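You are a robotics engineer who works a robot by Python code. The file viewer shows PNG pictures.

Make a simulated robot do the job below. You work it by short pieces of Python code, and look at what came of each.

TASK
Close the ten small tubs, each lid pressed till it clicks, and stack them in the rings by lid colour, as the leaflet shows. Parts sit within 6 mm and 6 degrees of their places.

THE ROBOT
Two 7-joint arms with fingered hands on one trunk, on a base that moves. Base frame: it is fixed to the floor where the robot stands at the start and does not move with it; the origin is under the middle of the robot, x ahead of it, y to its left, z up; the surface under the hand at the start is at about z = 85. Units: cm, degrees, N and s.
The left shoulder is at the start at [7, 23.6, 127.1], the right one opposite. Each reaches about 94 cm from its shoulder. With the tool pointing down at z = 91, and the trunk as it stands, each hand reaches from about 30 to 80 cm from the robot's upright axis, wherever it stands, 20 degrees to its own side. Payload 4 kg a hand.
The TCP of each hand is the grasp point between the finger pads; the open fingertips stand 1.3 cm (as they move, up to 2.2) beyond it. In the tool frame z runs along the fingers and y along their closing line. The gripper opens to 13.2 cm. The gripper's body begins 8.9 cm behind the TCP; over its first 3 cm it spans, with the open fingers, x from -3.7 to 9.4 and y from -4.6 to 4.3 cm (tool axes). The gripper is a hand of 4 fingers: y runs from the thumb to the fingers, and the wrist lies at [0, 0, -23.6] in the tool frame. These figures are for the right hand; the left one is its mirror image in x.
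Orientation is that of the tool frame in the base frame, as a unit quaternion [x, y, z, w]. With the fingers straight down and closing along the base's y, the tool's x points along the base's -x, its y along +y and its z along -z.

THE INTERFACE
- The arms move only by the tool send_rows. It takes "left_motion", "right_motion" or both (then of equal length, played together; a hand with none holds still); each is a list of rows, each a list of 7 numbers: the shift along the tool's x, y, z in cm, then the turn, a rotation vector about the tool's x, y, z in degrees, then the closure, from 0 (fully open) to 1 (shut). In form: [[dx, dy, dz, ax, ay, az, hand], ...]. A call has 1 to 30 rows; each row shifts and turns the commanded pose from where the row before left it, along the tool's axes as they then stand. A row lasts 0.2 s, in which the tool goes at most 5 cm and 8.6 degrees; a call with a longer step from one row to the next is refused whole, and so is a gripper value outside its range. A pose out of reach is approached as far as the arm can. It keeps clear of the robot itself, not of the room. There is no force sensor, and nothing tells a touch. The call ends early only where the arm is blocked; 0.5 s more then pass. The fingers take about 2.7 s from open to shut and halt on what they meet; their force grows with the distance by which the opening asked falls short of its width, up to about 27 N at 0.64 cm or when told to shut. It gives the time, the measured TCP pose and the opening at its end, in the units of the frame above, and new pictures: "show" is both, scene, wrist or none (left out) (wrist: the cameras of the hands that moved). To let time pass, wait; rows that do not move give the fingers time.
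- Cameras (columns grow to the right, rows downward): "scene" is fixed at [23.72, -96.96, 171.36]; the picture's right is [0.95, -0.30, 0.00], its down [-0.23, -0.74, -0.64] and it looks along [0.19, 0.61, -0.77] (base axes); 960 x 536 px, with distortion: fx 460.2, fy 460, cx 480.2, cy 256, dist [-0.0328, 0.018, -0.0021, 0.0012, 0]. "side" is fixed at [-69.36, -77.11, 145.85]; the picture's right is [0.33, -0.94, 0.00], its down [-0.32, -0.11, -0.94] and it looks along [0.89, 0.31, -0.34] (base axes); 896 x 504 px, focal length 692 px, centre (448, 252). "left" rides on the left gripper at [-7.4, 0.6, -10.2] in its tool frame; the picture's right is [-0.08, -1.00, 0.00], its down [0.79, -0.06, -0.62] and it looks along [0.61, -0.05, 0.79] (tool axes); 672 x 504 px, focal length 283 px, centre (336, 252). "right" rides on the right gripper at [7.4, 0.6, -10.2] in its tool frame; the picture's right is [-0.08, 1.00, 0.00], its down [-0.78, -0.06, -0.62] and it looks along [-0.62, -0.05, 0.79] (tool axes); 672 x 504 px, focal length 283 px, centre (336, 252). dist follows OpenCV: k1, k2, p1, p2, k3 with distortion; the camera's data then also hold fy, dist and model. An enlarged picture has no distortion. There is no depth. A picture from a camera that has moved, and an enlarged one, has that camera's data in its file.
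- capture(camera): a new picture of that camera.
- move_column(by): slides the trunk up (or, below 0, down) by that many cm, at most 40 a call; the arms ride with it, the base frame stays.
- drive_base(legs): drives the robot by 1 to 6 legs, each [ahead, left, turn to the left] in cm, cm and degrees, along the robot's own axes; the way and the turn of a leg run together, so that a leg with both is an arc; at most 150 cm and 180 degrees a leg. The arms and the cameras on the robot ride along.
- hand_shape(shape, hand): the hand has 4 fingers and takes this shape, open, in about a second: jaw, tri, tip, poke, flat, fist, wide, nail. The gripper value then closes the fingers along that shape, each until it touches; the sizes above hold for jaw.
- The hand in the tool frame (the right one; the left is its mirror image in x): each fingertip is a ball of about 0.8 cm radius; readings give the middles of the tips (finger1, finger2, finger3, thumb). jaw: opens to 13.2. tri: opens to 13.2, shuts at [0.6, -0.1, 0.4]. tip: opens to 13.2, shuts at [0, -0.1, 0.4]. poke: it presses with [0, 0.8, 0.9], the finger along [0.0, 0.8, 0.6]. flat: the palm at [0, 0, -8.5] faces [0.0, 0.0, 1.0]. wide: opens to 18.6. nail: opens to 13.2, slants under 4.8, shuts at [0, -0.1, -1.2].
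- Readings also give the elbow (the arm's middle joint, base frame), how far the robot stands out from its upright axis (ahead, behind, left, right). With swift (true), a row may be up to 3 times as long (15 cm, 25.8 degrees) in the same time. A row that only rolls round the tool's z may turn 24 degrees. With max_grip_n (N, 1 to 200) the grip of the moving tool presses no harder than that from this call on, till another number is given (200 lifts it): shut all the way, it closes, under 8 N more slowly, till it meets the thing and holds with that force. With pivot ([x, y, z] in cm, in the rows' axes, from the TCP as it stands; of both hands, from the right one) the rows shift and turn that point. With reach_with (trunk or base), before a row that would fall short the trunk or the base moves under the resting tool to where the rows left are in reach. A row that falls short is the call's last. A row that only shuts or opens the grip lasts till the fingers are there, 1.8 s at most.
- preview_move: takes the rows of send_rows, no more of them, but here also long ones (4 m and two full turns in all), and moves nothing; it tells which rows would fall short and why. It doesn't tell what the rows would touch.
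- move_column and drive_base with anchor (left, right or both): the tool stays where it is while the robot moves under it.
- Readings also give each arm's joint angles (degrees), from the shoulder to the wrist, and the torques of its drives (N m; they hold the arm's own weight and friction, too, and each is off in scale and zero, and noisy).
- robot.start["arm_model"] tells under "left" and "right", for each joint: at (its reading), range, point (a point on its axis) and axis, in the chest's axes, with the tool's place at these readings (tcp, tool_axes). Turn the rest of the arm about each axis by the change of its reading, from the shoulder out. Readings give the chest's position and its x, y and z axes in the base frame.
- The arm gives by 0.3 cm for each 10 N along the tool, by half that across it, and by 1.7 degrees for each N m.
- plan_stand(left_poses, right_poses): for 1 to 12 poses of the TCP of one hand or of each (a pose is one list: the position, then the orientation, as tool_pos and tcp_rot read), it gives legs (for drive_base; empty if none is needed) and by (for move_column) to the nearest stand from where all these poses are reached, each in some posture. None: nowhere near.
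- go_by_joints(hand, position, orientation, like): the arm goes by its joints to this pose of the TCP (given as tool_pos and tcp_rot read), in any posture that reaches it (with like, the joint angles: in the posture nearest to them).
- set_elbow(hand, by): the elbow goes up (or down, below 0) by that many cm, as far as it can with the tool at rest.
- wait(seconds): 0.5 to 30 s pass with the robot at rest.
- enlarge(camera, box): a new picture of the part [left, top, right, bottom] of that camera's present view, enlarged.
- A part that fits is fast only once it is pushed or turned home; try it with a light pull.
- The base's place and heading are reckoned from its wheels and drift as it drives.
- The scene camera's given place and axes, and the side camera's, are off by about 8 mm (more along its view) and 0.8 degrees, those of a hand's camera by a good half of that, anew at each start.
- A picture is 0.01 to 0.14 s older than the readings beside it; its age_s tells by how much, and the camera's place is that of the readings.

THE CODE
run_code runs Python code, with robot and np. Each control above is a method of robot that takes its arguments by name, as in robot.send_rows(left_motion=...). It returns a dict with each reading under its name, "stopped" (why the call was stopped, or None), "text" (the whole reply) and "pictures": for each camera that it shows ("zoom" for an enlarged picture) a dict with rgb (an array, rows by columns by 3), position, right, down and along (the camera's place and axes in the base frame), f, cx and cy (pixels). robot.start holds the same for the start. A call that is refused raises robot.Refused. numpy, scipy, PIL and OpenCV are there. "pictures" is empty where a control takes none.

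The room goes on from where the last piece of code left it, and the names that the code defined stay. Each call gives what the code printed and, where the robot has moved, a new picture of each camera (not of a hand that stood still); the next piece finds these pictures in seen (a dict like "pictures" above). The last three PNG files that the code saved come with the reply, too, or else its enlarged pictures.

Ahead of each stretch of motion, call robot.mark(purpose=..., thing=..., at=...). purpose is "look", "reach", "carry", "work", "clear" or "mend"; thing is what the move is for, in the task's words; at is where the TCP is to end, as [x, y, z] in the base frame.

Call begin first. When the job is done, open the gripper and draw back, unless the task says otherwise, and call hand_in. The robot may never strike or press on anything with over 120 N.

Request:
begin()

```text
The code runs in /workdir/runs/start0.
t: 0.0
left_tool_pos: [55.04, 10.37, 111.88]
left_tcp_rot: [0.0, 1.0, -0.001, -0.001]
left_opening: 13.19
left_shape: jaw
left_fingertips: [[-2.28, 7.49, 0.54], [-0.04, 7.39, 0.46], [2.29, 7.36, 0.57], [-0.03, -7.58, 0.39]]
left_joint angles: [134.2, 15.3, -127.8, 94.6, -62.9, 40.1, -105.3]
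left_joint torques: [23.56, 2.64, 8.82, -4.54, -0.03, 0.07, 0.13]
left_elbow: [32.86, 30.33, 149.46]
right_tool_pos: [41.04, -25.81, 109.86]
right_tcp_rot: [0.001, 1.0, 0.0, -0.002]
right_opening: 13.17
right_shape: jaw
right_fingertips: [[2.32, 7.4, 0.5], [-0.01, 7.34, 0.55], [-2.33, 7.34, 0.43], [0.02, -7.51, 0.45]]
right_joint angles: [-20.7, 142.6, 29.3, 130.8, -52.7, 32.7, 75.8]
right_joint torques: [14.85, 6.91, 4.42, -4.69, -0.04, -0.04, -0.01]
right_elbow: [19.67, -43.25, 153.04]
trunk travel left (down, up): [-75.0, 19.0]
robot x, y, heading: [-0.36, -0.1, 0.1]
stands out: [65.0, 28.8, 38.0, 51.6]
chest position: [0.47, -0.07, 127.11]
chest axes: [[1.0, 0.0, -0.0032], [0.0, 1.0, 0.0007], [0.0032, -0.0007, 1.0]]
at 0 s; pictures: scene, right, left, side
```

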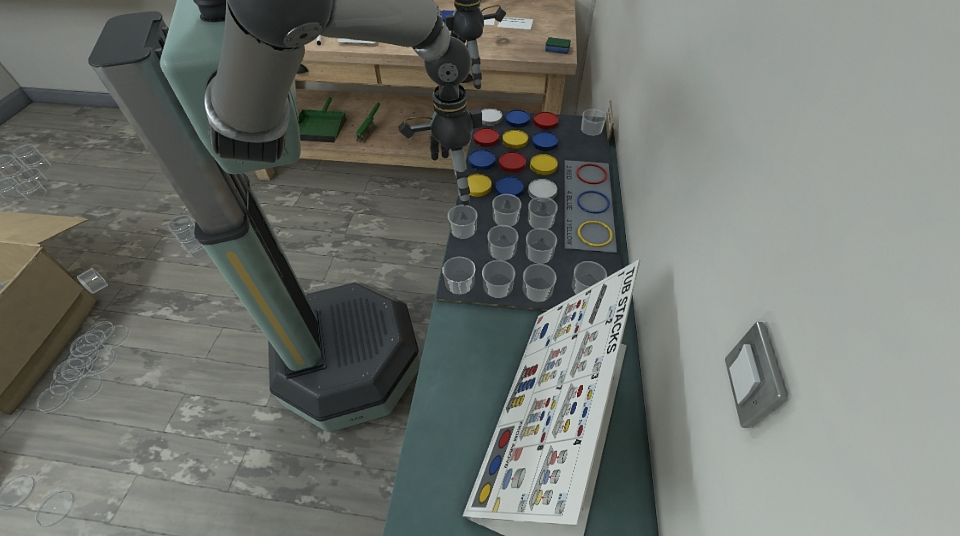

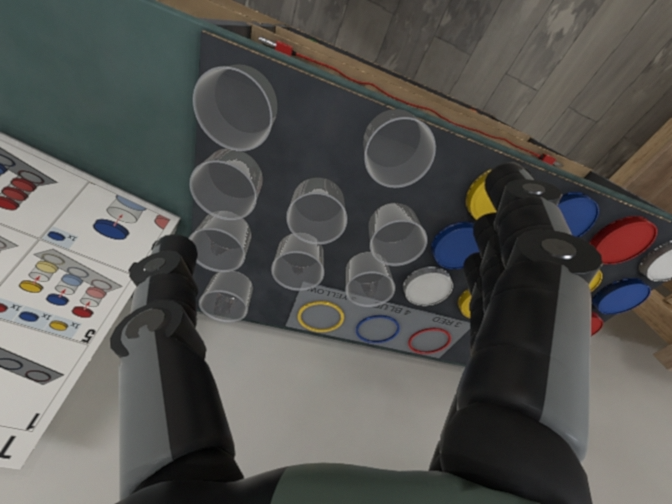

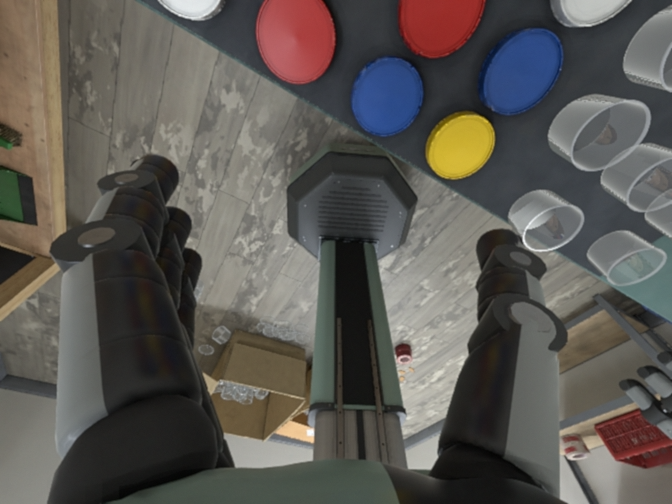

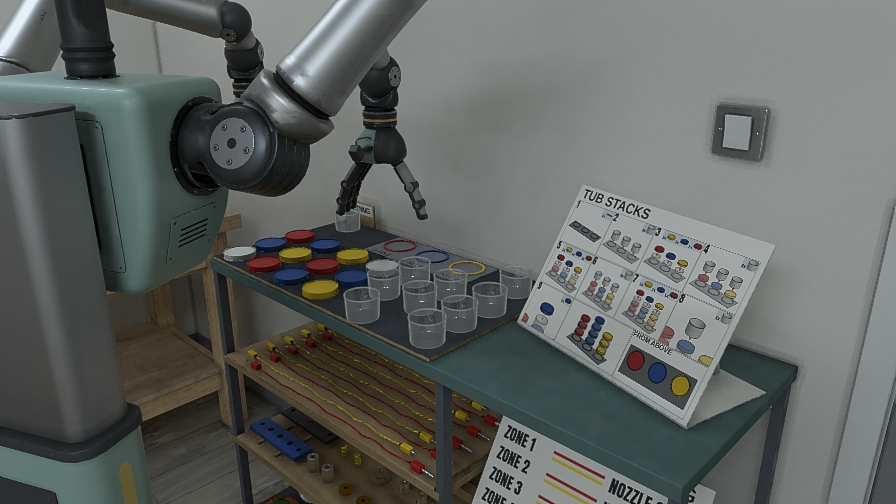

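```python
from PIL import Image
import os
print(robot.start.keys())
def sv(p,name):
    Image.fromarray(p['rgb']).save(name)
z=robot.enlarge(camera='side',box=[510,175,790,435]); print(z['text']); sv(z['pictures']['zoom'],'a.png')
z=robot.enlarge(camera='scene',box=[455,250,655,536]); sv(z['pictures']['zoom'],'b.png')
z=robot.enlarge(camera='scene',box=[425,90,645,315]); sv(z['pictures']['zoom'],'c.png')
print({k:v for k,v in z['pictures']['zoom'].items() if k!='rgb'}, z['pictures']['zoom']['rgb'].shape)
```

```text
dict_keys(['stopped', 'text', 't', 'left_tool_pos', 'left_tcp_rot', 'left_opening', 'left_shape', 'left_fingertips', 'left_joint angles', 'left_joint torques', 'left_elbow', 'right_tool_pos', 'right_tcp_rot', 'right_opening', 'right_shape', 'right_fingertips', 'right_joint angles', 'right_joint torques', 'right_elbow', 'trunk travel left (down, up)', 'robot x, y, heading', 'stands out', 'chest position', 'chest axes', 'pictures', 'arm_model'])
1.94 times; it has an f, cx and cy of its own
{'position': array([ 23.72, -96.96, 171.36]), 'right': array([ 0.954 , -0.2997,  0.    ]), 'down': array([-0.231 , -0.7353, -0.6371]), 'along': array([ 0.1909,  0.6078, -0.7708]), 'f': 1094.2, 'cx': 349.2, 'cy': 396.1, 'age_s': 0.107} (538, 960, 3)
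at 0 s; pictures: a.png, b.png, c.png
```

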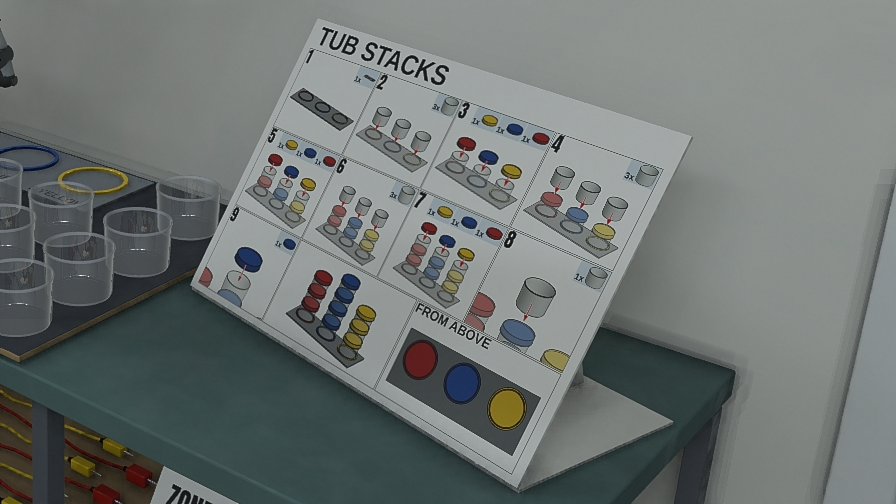

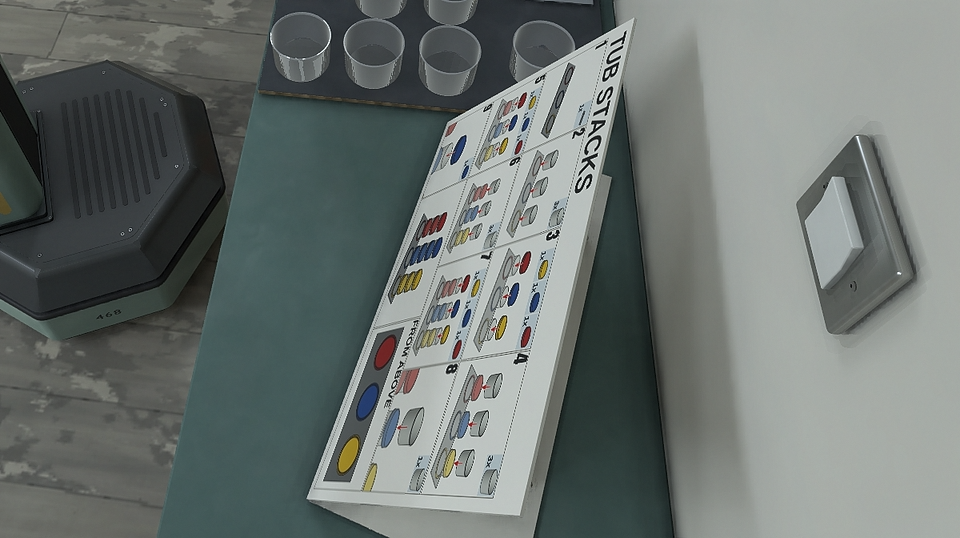

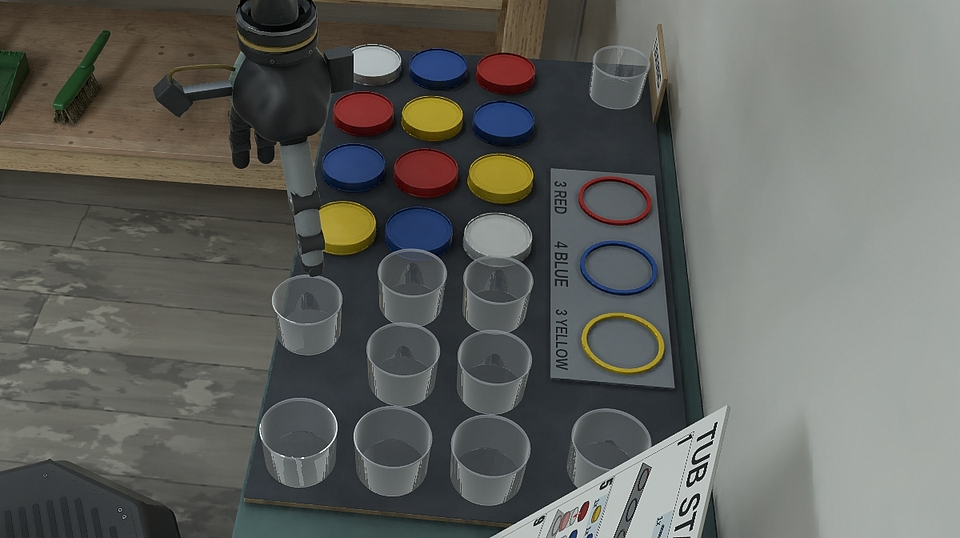

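```python
z=robot.enlarge(camera='side',box=[320,190,400,240]); sv(z['pictures']['zoom'],'a.png')
z=robot.enlarge(camera='side',box=[545,185,785,300]); sv(z['pictures']['zoom'],'b.png')
z=robot.enlarge(camera='side',box=[515,270,735,420]); sv(z['pictures']['zoom'],'c.png')
```

```text
at 0 s; pictures: a.png, b.png, c.png
```

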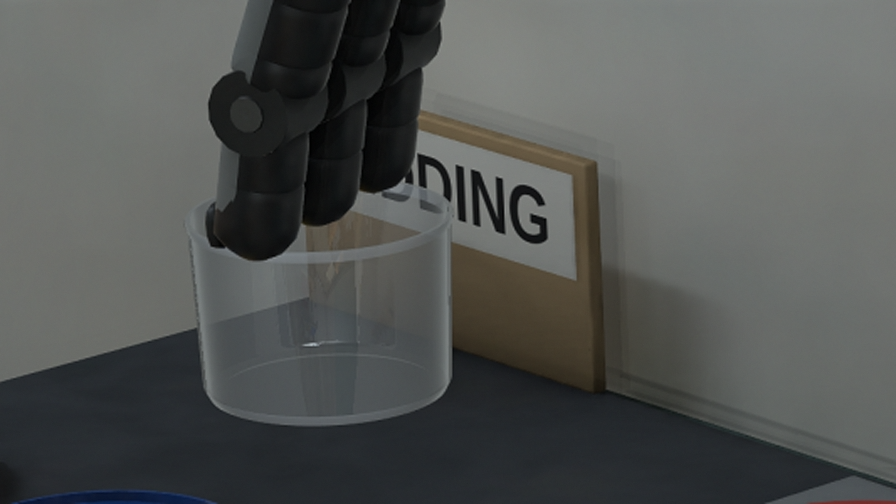

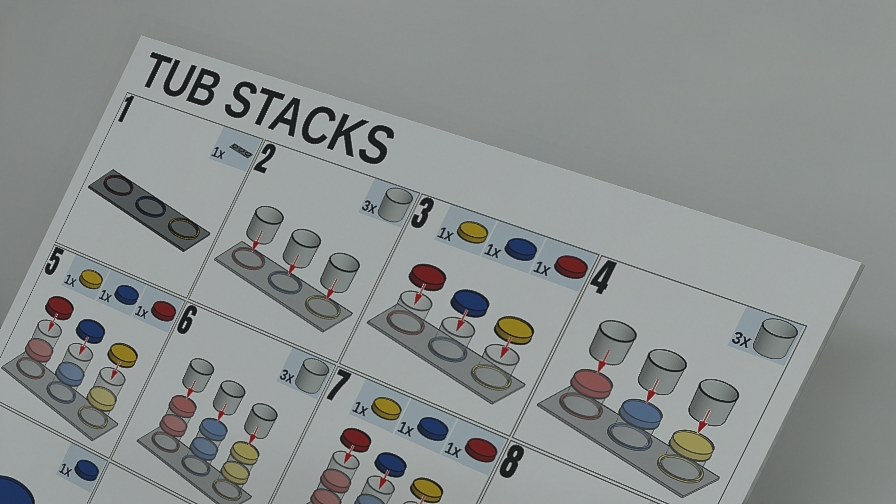

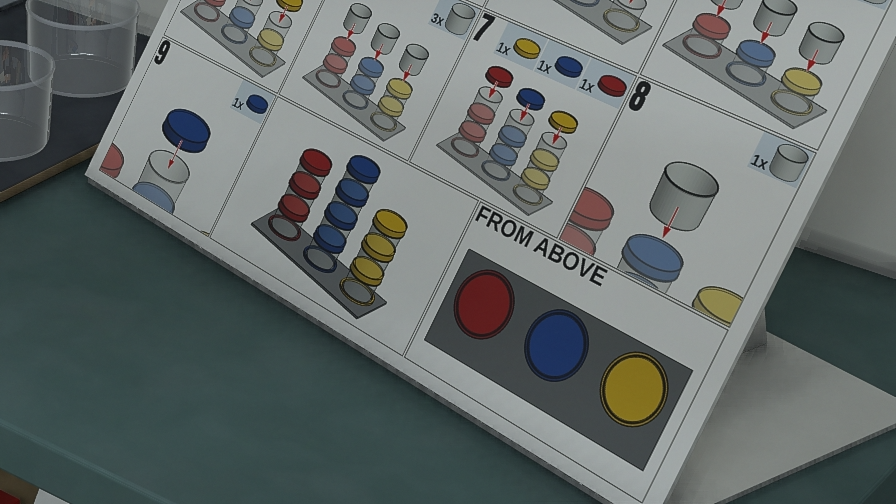

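```python
z=robot.enlarge(camera='side',box=[215,215,405,315]); sv(z['pictures']['zoom'],'a.png')
z=robot.enlarge(camera='side',box=[335,240,545,360]); sv(z['pictures']['zoom'],'b.png')
z=robot.enlarge(camera='scene',box=[540,90,640,150]); sv(z['pictures']['zoom'],'c.png')
```

```text
at 0 s; pictures: a.png, b.png, c.png
```

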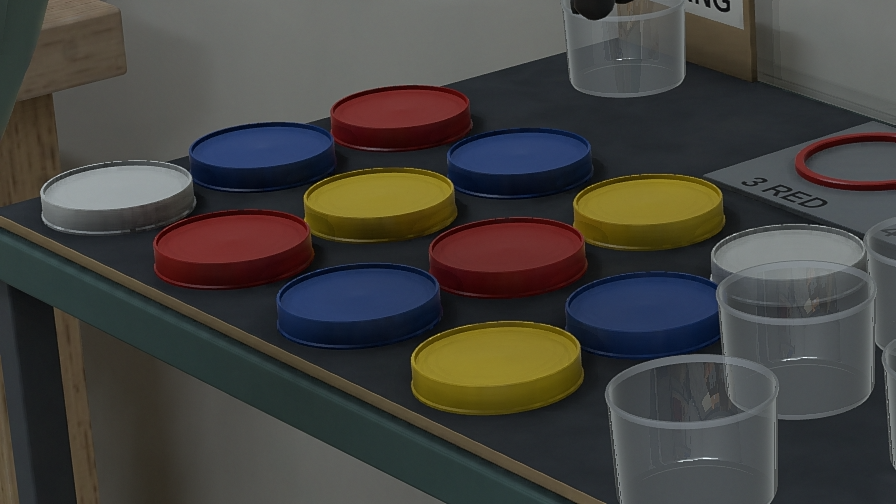

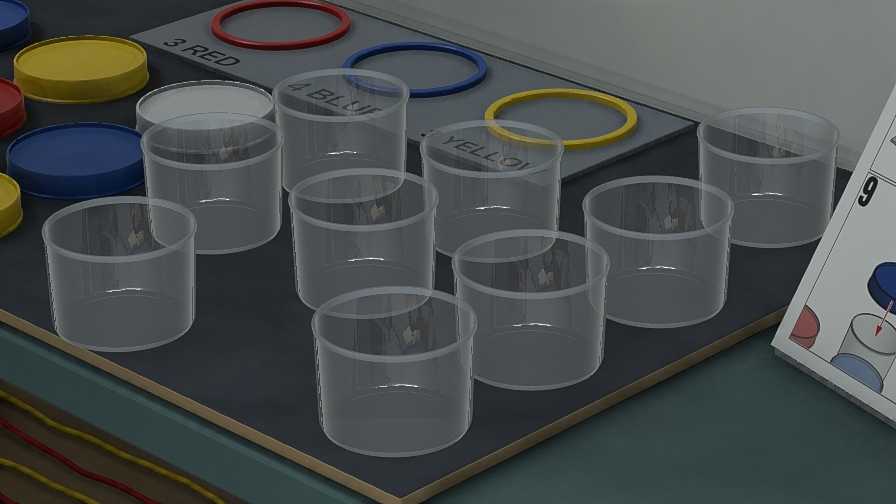

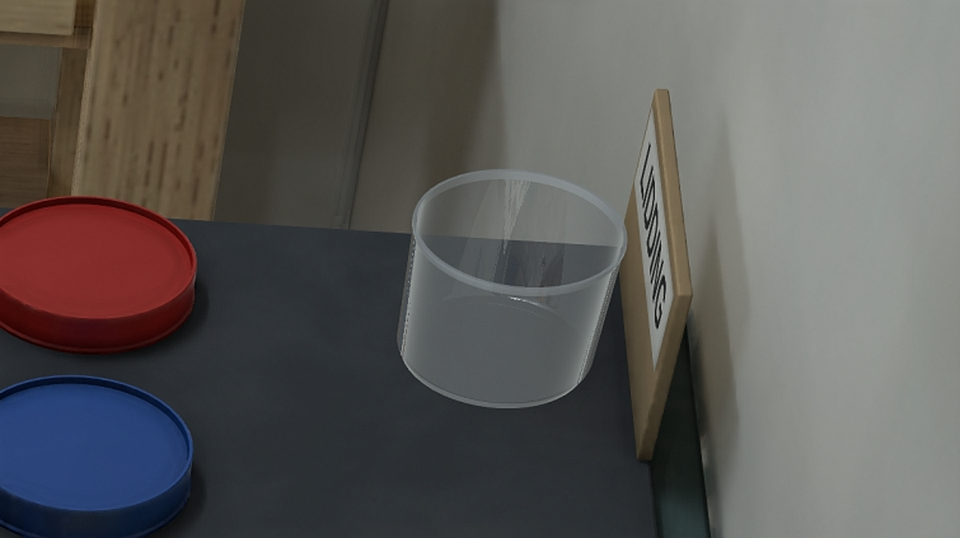

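```python
import cv2, json, pickle
from scipy.spatial.transform import Rotation as Rot
from scipy.optimize import least_squares
S0=robot.start
for k,p in S0['pictures'].items():
    print(k,{a:b for a,b in p.items() if a!='rgb'})
print(json.dumps(S0['arm_model'],default=lambda o:o.tolist()))
def camR(p): return np.array([p['right'],p['down'],p['along']],float)
def ray(p,u,v):
    fy=p.get('fy',p['f'])
    if 'dist' in p and p['dist'] is not None:
        K=np.array([[p['f'],0,p['cx']],[0,fy,p['cy']],[0,0,1]])
        x,y=cv2.undistortPoints(np.array([[[u,v]]],float),K,np.array(p['dist'],float))[0,0]
    else: x,y=(u-p['cx'])/p['f'],(v-p['cy'])/fy
    d=camR(p).T@np.array([x,y,1.]); return np.array(p['position'],float),d/np.linalg.norm(d)
def hit(p,u,v,z):
    o,d=ray(p,u,v); return o+d*(z-o[2])/d[2]
def tri(obs):
    A=np.zeros((3,3));b=np.zeros(3)
    for p,u,v in obs:
        o,d=ray(p,u,v);M=np.eye(3)-np.outer(d,d);A+=M;b+=M@o
    X=np.linalg.solve(A,b)
    return X,[np.linalg.norm((np.eye(3)-np.outer(ray(p,u,v)[1],ray(p,u,v)[1]))@(X-ray(p,u,v)[0])) for p,u,v in obs]
P=S0['pictures']
np.set_printoptions(precision=2,suppress=True,linewidth=160)
print('red ring',tri([(P['scene'],592,174),(P['side'],400,245.5),(P['right'],430,340)]))
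print('blue ring',tri([(P['scene'],593,202),(P['side'],432,256),(P['right'],377,329)]))
print('yel ring',tri([(P['scene'],595,234),(P['side'],467,267.5),(P['right'],321,316)]))
print('yel lid',tri([(P['scene'],478,184),(P['side'],320,286),(P['left'],461,145)]))
print('tub',tri([(P['scene'],462,214),(P['side'],362,294),(P['left'],553,228),(P['right'],400,151)]))
print('tub',tri([(P['scene'],459,267),(P['side'],427,316),(P['right'],232,107)]))
```

```text
scene {'position': array([ 23.72, -96.96, 171.36]), 'right': array([ 0.954 , -0.2997,  0.    ]), 'down': array([-0.231 , -0.7353, -0.6371]), 'along': array([ 0.1909,  0.6078, -0.7708]), 'f': 460.2, 'cx': 480.2, 'cy': 256.0, 'fy': 460.0, 'dist': array([-0.0328,  0.018 , -0.0021,  0.0012,  0.    ]), 'model': 'radial', 'age_s': 0.107}
right {'position': array([ 33.78, -25.23, 120.16]), 'right': array([ 7.590e-02,  9.971e-01, -7.000e-04]), 'down': array([ 0.7857, -0.0593,  0.6157]), 'along': array([ 0.6139, -0.0473, -0.788 ]), 'f': 282.9, 'cx': 336.0, 'cy': 252.0, 'age_s': 0.095}
left {'position': array([ 62.34,  10.97, 122.17]), 'right': array([ 0.0772, -0.997 , -0.002 ]), 'down': array([-0.7839, -0.0619,  0.6178]), 'along': array([-0.6161, -0.0461, -0.7864]), 'f': 282.9, 'cx': 336.0, 'cy': 252.0, 'age_s': 0.086}
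side {'position': array([-69.36, -77.11, 145.85]), 'right': array([ 0.3281, -0.9446,  0.    ]), 'down': array([-0.3234, -0.1123, -0.9396]), 'along': array([ 0.8876,  0.3083, -0.3424]), 'f': 692.4, 'cx': 448.0, 'cy': 252.0, 'age_s': 0.076}
{"left": {"at": [134.18, 15.32, -127.83, 94.64, -62.86, 40.13, -105.3], "range": [[-66.0, 170.0], [-23.0, 147.0], [-147.0, 147.0], [2.0, 144.0], [-84.0, 84.0], [-115.0, 115.0], [-172.0, 172.0]], "point": [[6.59, 16.31, 0.04], [6.59, 23.64, 0.03], [13.78, 26.39, 7.06], [32.36, 30.44, 22.53], [49.24, 9.2, 14.88], [54.15, 10.53, 8.91], [54.18, 10.53, 3.41]], "axis": [[0.0, -1.0, 0.0007], [-0.6992, 0.0005, 0.7149], [-0.6895, -0.2647, -0.6742], [0.4363, 0.5911, -0.6784], [-0.7341, -0.2021, -0.6483], [-0.264, 0.9645, -0.0018], [-0.0052, 0.0005, 1.0]], "slides": [false, false, false, false, false, false, false], "tcp": [54.27, 10.52, -14.73], "tool_axes": [[-1.0, -0.0001, -0.0052], [-0.0001, 1.0, -0.0005], [0.0052, -0.0005, -1.0]]}, "right": {"at": [-20.68, 142.57, 29.3, 130.83, -52.72, 32.74, 75.84], "range": [[-66.0, 170.0], [-23.0, 147.0], [-147.0, 147.0], [2.0, 144.0], [-84.0, 84.0], [-115.0, 115.0], [-172.0, 172.0]], "point": [[6.59, -16.14, 0.06], [6.59, -23.47, 0.06], [9.49, -29.8, 7.82], [19.14, -43.34, 25.83], [36.12, -24.62, 13.34], [40.27, -25.67, 6.76], [40.3, -25.67, 1.26]], "axis": [[0.0, -1.0, 0.0007], [-0.9367, 0.0002, 0.3502], [0.2781, -0.6073, 0.7442], [-0.2728, 0.693, 0.6674], [0.8126, -0.2054, 0.5454], [0.2446, 0.9696, 0.0008], [0.0055, -0.0006, -1.0]], "slides": [false, false, false, false, false, false, false], "tcp": [40.4, -25.68, -16.87], "tool_axes": [[-1.0, 0.0, -0.0055], [0.0, 1.0, -0.0006], [0.0055, -0.0006, -1.0]]}}
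red ring (array([ 83.74, -10.68,  86.63]), [np.float64(0.28699682692460754), np.float64(0.42544309559689913), np.float64(0.45575716404184113)])
blue ring (array([ 78.89, -21.23,  86.83]), [np.float64(0.3017093304280567), np.float64(0.34711718253845436), np.float64(0.35822284574010205)])
yel ring (array([ 74.49, -31.54,  86.64]), [np.float64(0.42641242913911975), np.float64(0.4602520902745151), np.float64(0.43571394305695466)])
yel lid (array([52.27, -5.31, 86.96]), [np.float64(0.597082135460781), np.float64(0.5712938472401022), np.float64(0.33348570826736895)])
tub (array([ 43.85, -19.43,  90.86]), [np.float64(0.44397966403629485), np.float64(0.4019184224227518), np.float64(0.30043575099796777), np.float64(0.1168810166093725)])
tub (array([ 38.4 , -35.41,  91.22]), [np.float64(0.26573989565355727), np.float64(0.17860049206958437), np.float64(0.22216852869281006)])
at 0 s; pictures: none, as the robot has not moved
```

```python
SZ={'scene':(960,536),'side':(896,504),'left':(672,504),'right':(672,504)}
def mosaic(cam,box,scale=5.0):
    W,H=SZ[cam]; tw,th=W/scale,H/scale
    l,t,r,b=box
    nx=int(np.ceil((r-l)/(tw*0.92))); ny=int(np.ceil((b-t)/(th*0.92)))
    xs=np.linspace(l,r-tw,nx) if nx>1 else [(l+r-tw)/2]; ys=np.linspace(t,b-th,ny) if ny>1 else [(t+b-th)/2]
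    tiles=[]
    for y in ys:
        for x in xs:
            x=min(max(x,0),W-tw); y=min(max(y,0),H-th)
            z=robot.enlarge(camera=cam,box=[int(round(x)),int(round(y)),int(round(x+tw)),int(round(y+th))])['pictures']['zoom']; tiles.append(z)
    f=float(np.median([z['f'] for z in tiles]))
    x0=min(-z['cx']/z['f'] for z in tiles); y0=min(-z['cy']/z['f'] for z in tiles)
    x1=max((z['rgb'].shape[1]-z['cx'])/z['f'] for z in tiles); y1=max((z['rgb'].shape[0]-z['cy'])/z['f'] for z in tiles)
    w,h=int((x1-x0)*f),int((y1-y0)*f); cx,cy=-x0*f,-y0*f
    acc=np.zeros((h,w,3),np.float32); wt=np.zeros((h,w),np.float32)
    for z in tiles:
        s=f/z['f']; M=np.array([[s,0,cx-s*z['cx']+0.5*(s-1)],[0,s,cy-s*z['cy']+0.5*(s-1)]])
        hh,ww=z['rgb'].shape[:2]
        m=np.minimum.outer(np.minimum(np.arange(hh),np.arange(hh)[::-1]),np.minimum(np.arange(ww),np.arange(ww)[::-1])).astype(np.float32).clip(0,20)
        im=cv2.warpAffine(z['rgb'].astype(np.float32),M,(w,h)); mm=cv2.warpAffine(m,M,(w,h))
        acc+=im*mm[...,None]; wt+=mm
    out=dict(tiles[0]); out.update(rgb=(acc/np.maximum(wt,1e-6)[...,None]).clip(0,255).astype(np.uint8),f=f,cx=cx,cy=cy,cam=cam)
    return out
M0={}
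M0['scene']=mosaic('scene',[425,60,645,315],5.5)
M0['side']=mosaic('side',[215,180,545,365],5.5)
sv(M0['scene'],'a.png'); sv(M0['side'],'b.png')
for k in M0: print(k,M0[k]['rgb'].shape,M0[k]['f'],M0[k]['cx'],M0[k]['cy'])
```

```text
scene (1406, 1209, 3) 2516.5 303.8743335720538 1078.4570489844682
side (1013, 1810, 3) 3793.0 1278.0 394.4
at 0 s; pictures: a.png, b.png
```

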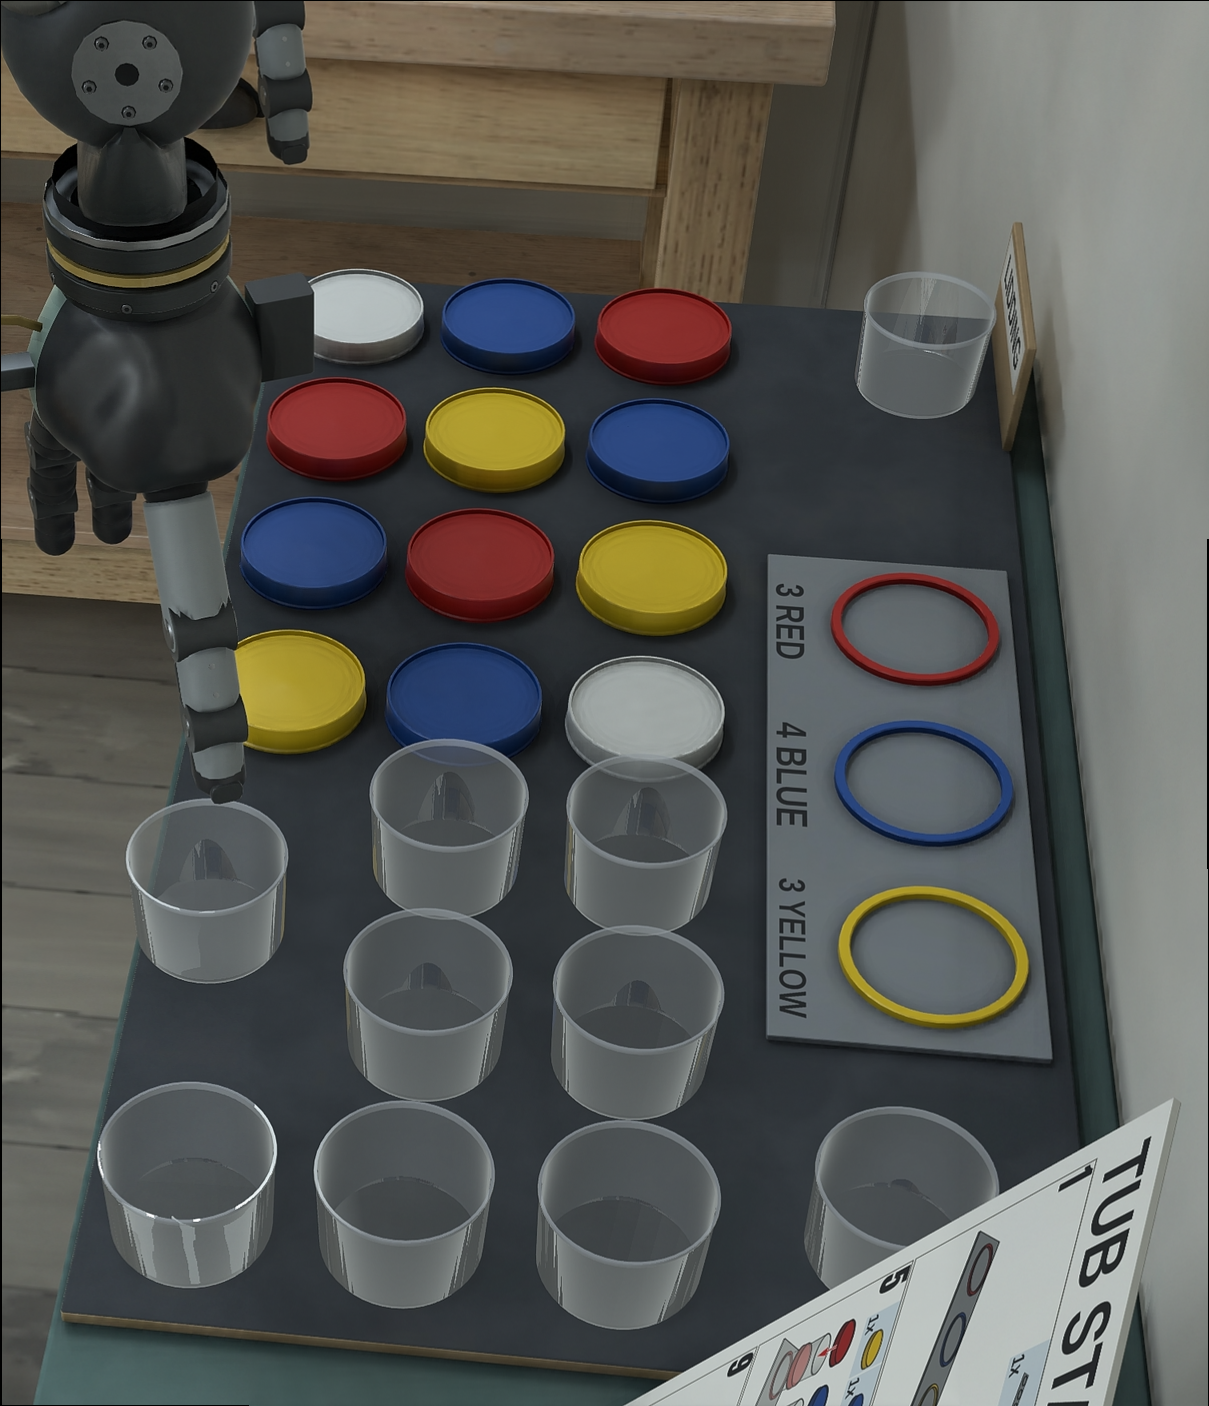

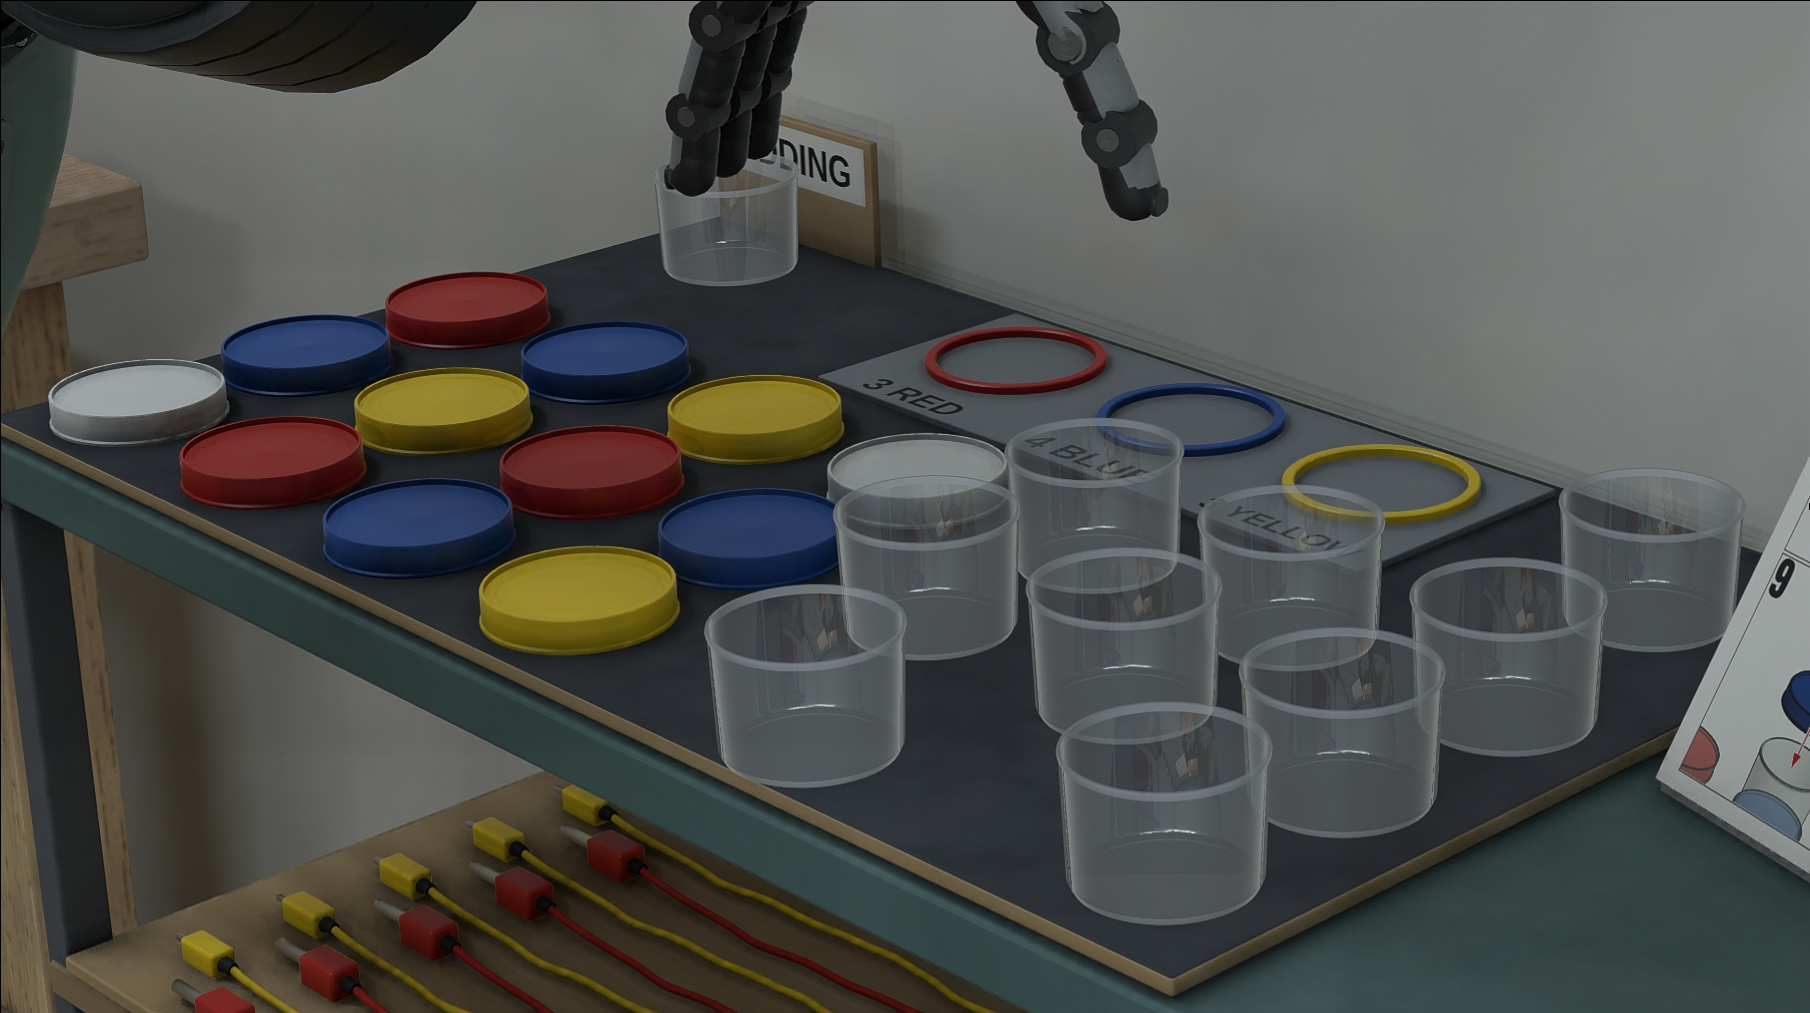

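```python
from scipy.ndimage import map_coordinates, gaussian_filter
def proj(p,X):
    X=np.atleast_2d(X); c=(X-np.array(p['position']))@camR(p).T
    return np.c_[p['f']*c[:,0]/c[:,2]+p['cx'],p['f']*c[:,1]/c[:,2]+p['cy']]
def orth(R):
    u,_,vt=np.linalg.svd(R); return u@vt
def adj(p,d):
    q=dict(p); R=orth(camR(p))@Rot.from_rotvec(np.radians(d[3:6])).as_matrix().T
    q['right'],q['down'],q['along']=R; q['position']=np.array(p['position'])+d[:3]; return q
obs={'T1':((207.5,857.5),(806,626.5)),'T2':((449.5,795.5),(927,512.5)),'T3':((646.5,812),(1094.5,452.5)),'T4':((428.5,971),(1124.5,588.5)),'T5':((638.5,990.5),(1291.5,522.5)),
'T6':((187.5,1153),(1164,750.5)),'T7':((404.5,1173),(1342,672.5)),'T8':((629,1193),(1508.5,599)),'T9':((906.5,1179),(1652.5,505)),'T10':((929,310.5),(727,176)),
'W1':((361,306),(138,389)),'B1':((508,318),(306,343)),'R1':((664,329),(467,298)),'R2':((337,421),(272,448)),'Y1':((494,430),(442,396)),'B2':((659,442),(605,349)),
'B3':((314,544),(418,511)),'R3':((481,555),(590,456)),'Y2':((652,567),(755,404)),'Y3':((289,680),(578,582)),'B4':((464,694),(751,521)),'W2':((646,708),(917,465)),
'rR':((915,628),(1016,359)),'rB':((924,782),(1191,419)),'rY':((934,955),(1381,483))}
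pos0={}
for k,(a,b) in obs.items():
    X,e=tri([(M0['scene'],*a),(M0['side'],*b)]); pos0[k]=X; print(k,X,np.round(e[0],2))
M0['right']=mosaic('right',[180,40,672,370],2.5)
M0['left']=mosaic('left',[120,0,672,330],2.5)
sv(M0['right'],'a.png'); sv(M0['left'],'b.png')
for k in M0: print(k,M0[k]['rgb'].shape,M0[k]['f'],M0[k]['cx'],M0[k]['cy'])
```

```text
T1 [ 43.31 -20.14  91.27] 0.15
T2 [ 54.92 -19.66  91.24] 0.12
T3 [ 63.07 -23.37  91.26] 0.11
T4 [ 50.46 -29.58  91.25] 0.09
T5 [ 58.62 -33.29  91.24] 0.1
T6 [ 37.93 -35.92  91.24] 0.14
T7 [ 45.96 -39.52  91.23] 0.12
T8 [ 54.15 -43.21  91.25] 0.09
T9 [ 65.   -45.91  91.25] 0.06
T10 [92.94  8.31 91.33] 0.03
W1 [65.01 23.6  87.67] 0.17
B1 [72.65 19.79 87.77] 0.17
R1 [80.78 16.08 87.79] 0.18
R2 [60.26 13.49 87.77] 0.22
Y1 [68.15  9.89 87.9 ] 0.17
B2 [76.4   6.27 87.81] 0.15
B3 [55.81  3.62 87.84] 0.21
R3 [63.83  0.11 87.83] 0.18
Y2 [71.89 -3.63 87.9 ] 0.12
Y3 [51.41 -6.19 87.83] 0.17
B4 [59.34 -9.77 87.85] 0.18
W2 [ 67.52 -13.45  87.83] 0.14
rR [ 83.28 -11.31  87.11] 0.1
rB [ 78.67 -21.65  87.04] 0.07
rY [ 74.05 -32.    87.02] 0.08
scene (1406, 1209, 3) 2516.5 303.8743335720538 1078.4570489844682
side (1013, 1810, 3) 3793.0 1278.0 394.4
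right (823, 1227, 3) 705.8 389.6 529.0
left (823, 1377, 3) 705.8 539.3 628.8
at 0 s; pictures: a.png, b.png
```

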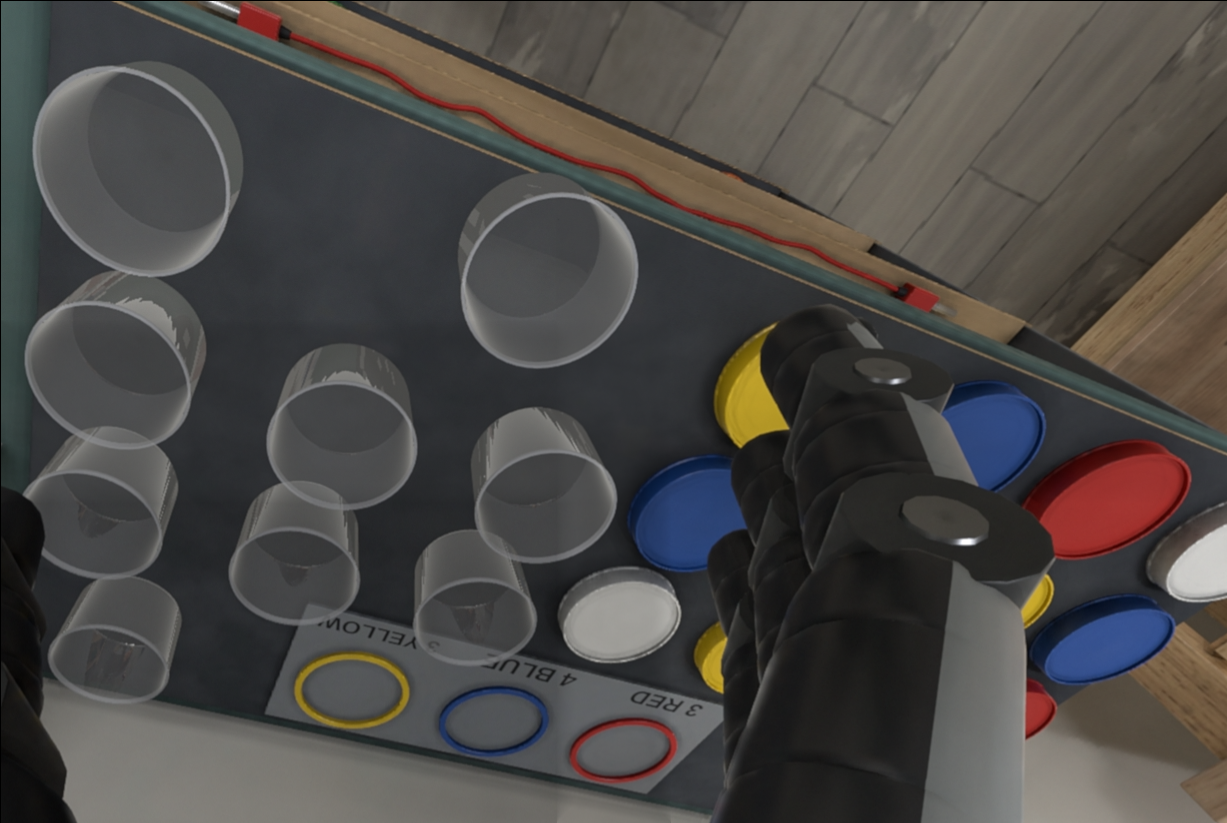

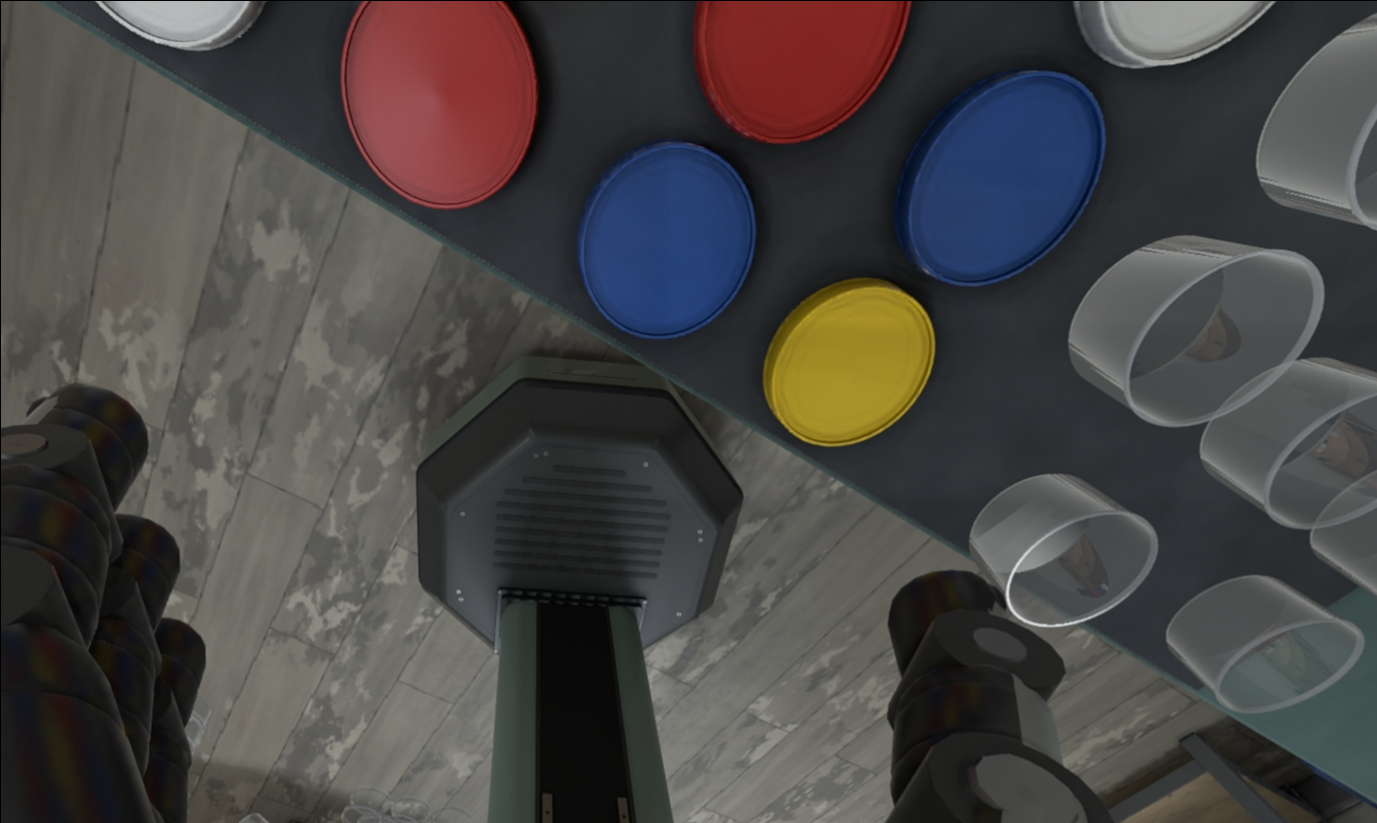

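```python
def circ(c,r,z,th): return np.c_[c[0]+r*np.cos(th),c[1]+r*np.sin(th),np.full(len(th),z)]
def prep(p,s=1.0):
    if 'g' not in p: p['g']=gaussian_filter(p['rgb'].astype(np.float32),(s,s,0))
    return p['g']
def edges(p,q,c,r,z,th,w,minG=1.5,sign=0):
    # p picture, q adjusted camera; returns (theta, uv, normal, strength)
    g=prep(p); uv=proj(q,circ(c,r,z,th)); uv2=proj(q,circ(c,r,z,th+1e-3)); t=uv2-uv; t/=np.linalg.norm(t,axis=1)[:,None]
    n=np.c_[t[:,1],-t[:,0]]; cen=proj(q,[c[0],c[1],z]); n*=np.sign(((uv-cen)*n).sum(1))[:,None]
    s=np.arange(-w,w+.01,0.25); pts=uv[:,None,:]+s[None,:,None]*n[:,None,:]
    H,W=g.shape[:2]; ok=(pts[...,0].min(1)>3)&(pts[...,0].max(1)<W-4)&(pts[...,1].min(1)>3)&(pts[...,1].max(1)<H-4)
    val=0
    for o in (-1.5,0,1.5):
        pp=pts+o*t[:,None,:]
        val=val+np.stack([map_coordinates(g[...,k],[pp[...,1]-0.5,pp[...,0]-0.5],order=1) for k in range(3)],-1)/3
    d=np.gradient(val,0.25,axis=1)
    G=np.linalg.norm(d,axis=2) if sign==0 else sign*d.sum(2)/np.sqrt(3)
    i=G.argmax(1); st=G.max(1); ok&=(st>minG)&(i>1)&(i<len(s)-2)
    return th[ok],(uv+s[i][:,None]*n)[ok],n[ok],st[ok]
def arc(q,c,side,half=80,n=30):
    a=np.arctan2(q['position'][1]-c[1],q['position'][0]-c[0])
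    if side=='far': a+=np.pi
    return a+np.radians(np.linspace(-half,half,n))
names=list(obs); cams=['scene','side','right','left']
# first: centres only
cen={'right':{'T6':(132,171),'T7':(108,375),'T1':(549,280),'T4':(342,439),'T2':(545,506),'T5':(294,577),'T3':(475,621),'T9':(108,664),'rY':(352,690),'rB':(494,720),'rR':(623,749),'W2':(620,618),'R2':(1110,503),'B1':(1104,643)},
'left':{'B3':(669,243),'Y3':(851,367),'B4':(1004,176),'T1':(1082,568),'T2':(1225,335),'T6':(1290,661)}}
for i,c in enumerate(['scene','side']): cen[c]={k:obs[k][i] for k in names}
gn=['z0','ht','rt','rb','hl','rl','rf','zr','ro','ri']
g0=dict(z0=86.0,ht=5.0,rt=3.45,rb=3.15,hl=1.5,rl=3.6,rf=3.7,zr=0.7,ro=4.15,ri=3.6)
def unpack(x):
    D={c:x[6*i:6*i+6] for i,c in enumerate(cams)}; G=dict(zip(gn,x[24:24+len(gn)])); XY={k:x[24+len(gn)+2*i:24+len(gn)+2*i+2] for i,k in enumerate(names)}
    return D,G,XY
x0=np.r_[np.zeros(24),[g0[k] for k in gn],np.concatenate([pos0[k][:2] for k in names])]
sig={'scene':(0.5,0.5),'side':(0.5,0.5),'right':(0.28,0.28),'left':(0.28,0.28)}
def prior(D): return np.concatenate([np.r_[D[c][:3]/sig[c][0],D[c][3:]/sig[c][1]] for c in cams])
def top(k,G): return (G['rt'],G['z0']+G['ht']) if k[0]=='T' else (G['ro'],G['z0']+G['zr']) if k[0]=='r' else (G['rl'],G['z0']+G['hl'])
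TH=np.linspace(0,2*np.pi,72,endpoint=False)
def f1(x):
    D,G,XY=unpack(x); r=[prior(D),[(G[k]-g0[k])/(5 if k in('z0','hl','zr') else 0.01) for k in gn]]
    for c in cams:
        q=adj(M0[c],D[c])
        for k,uv in cen[c].items():
            u=proj(q,circ(XY[k],*top(k,G),TH)); r.append(((u.max(0)+u.min(0))/2-uv)/1.5)
    return np.concatenate(r)
s=least_squares(f1,x0,loss='soft_l1'); x1=s.x; D,G,XY=unpack(x1); print(D,G,np.abs(s.fun[34:]).mean()*1.5)
def overlay(p,q,items,name,crop=None,sc=1):
    im=p['rgb'].copy()
    if sc!=1: im=cv2.resize(im,None,fx=sc,fy=sc,interpolation=cv2.INTER_CUBIC)
    for c,r,z in items:
        for u in proj(q,circ(c,r,z,TH)): 
            if np.all(np.abs(u)<1e4): cv2.circle(im,(int(round((u[0]*sc-0.5)*16)),int(round((u[1]*sc-0.5)*16))),14,(0,255,0),-1,cv2.LINE_AA,4)
    if crop: im=im[int(crop[1]*sc):int(crop[3]*sc),int(crop[0]*sc):int(crop[2]*sc)]
    Image.fromarray(im).save(name)
def items(G,XY):
    it=[]
    for k in names:
        it.append((XY[k],*top(k,G)))
        if k[0]=='T': it.append((XY[k],G['rb'],G['z0']))
        elif k[0]=='r': it.append((XY[k],G['ri'],G['z0']+G['zr']))
        else: it.append((XY[k],G['rf'],G['z0']))
    return it
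overlay(M0['side'],adj(M0['side'],D['side']),items(G,XY),'a.png')
overlay(M0['scene'],adj(M0['scene'],D['scene']),items(G,XY),'b.png')
```

```text
{'scene': array([ 0.78, -0.13, -0.07,  0.36,  0.16, -0.05]), 'side': array([ 0.04,  0.06, -0.14,  0.02, -0.03,  0.13]), 'right': array([-0.54,  0.02,  0.08,  0.43, -0.51, -0.39]), 'left': array([ 0.11, -0.  , -0.01, -0.2 ,  0.04,  0.13])} {'z0': np.float64(85.91601995384515), 'ht': np.float64(4.999999341537437), 'rt': np.float64(3.4498090076047503), 'rb': np.float64(3.15), 'hl': np.float64(1.5236497977501922), 'rl': np.float64(3.6000779321301586), 'rf': np.float64(3.7), 'zr': np.float64(0.7567264167942128), 'ro': np.float64(4.150024974561791), 'ri': np.float64(3.6)} 0.49304809989003606
at 0 s; pictures: a.png, b.png
```

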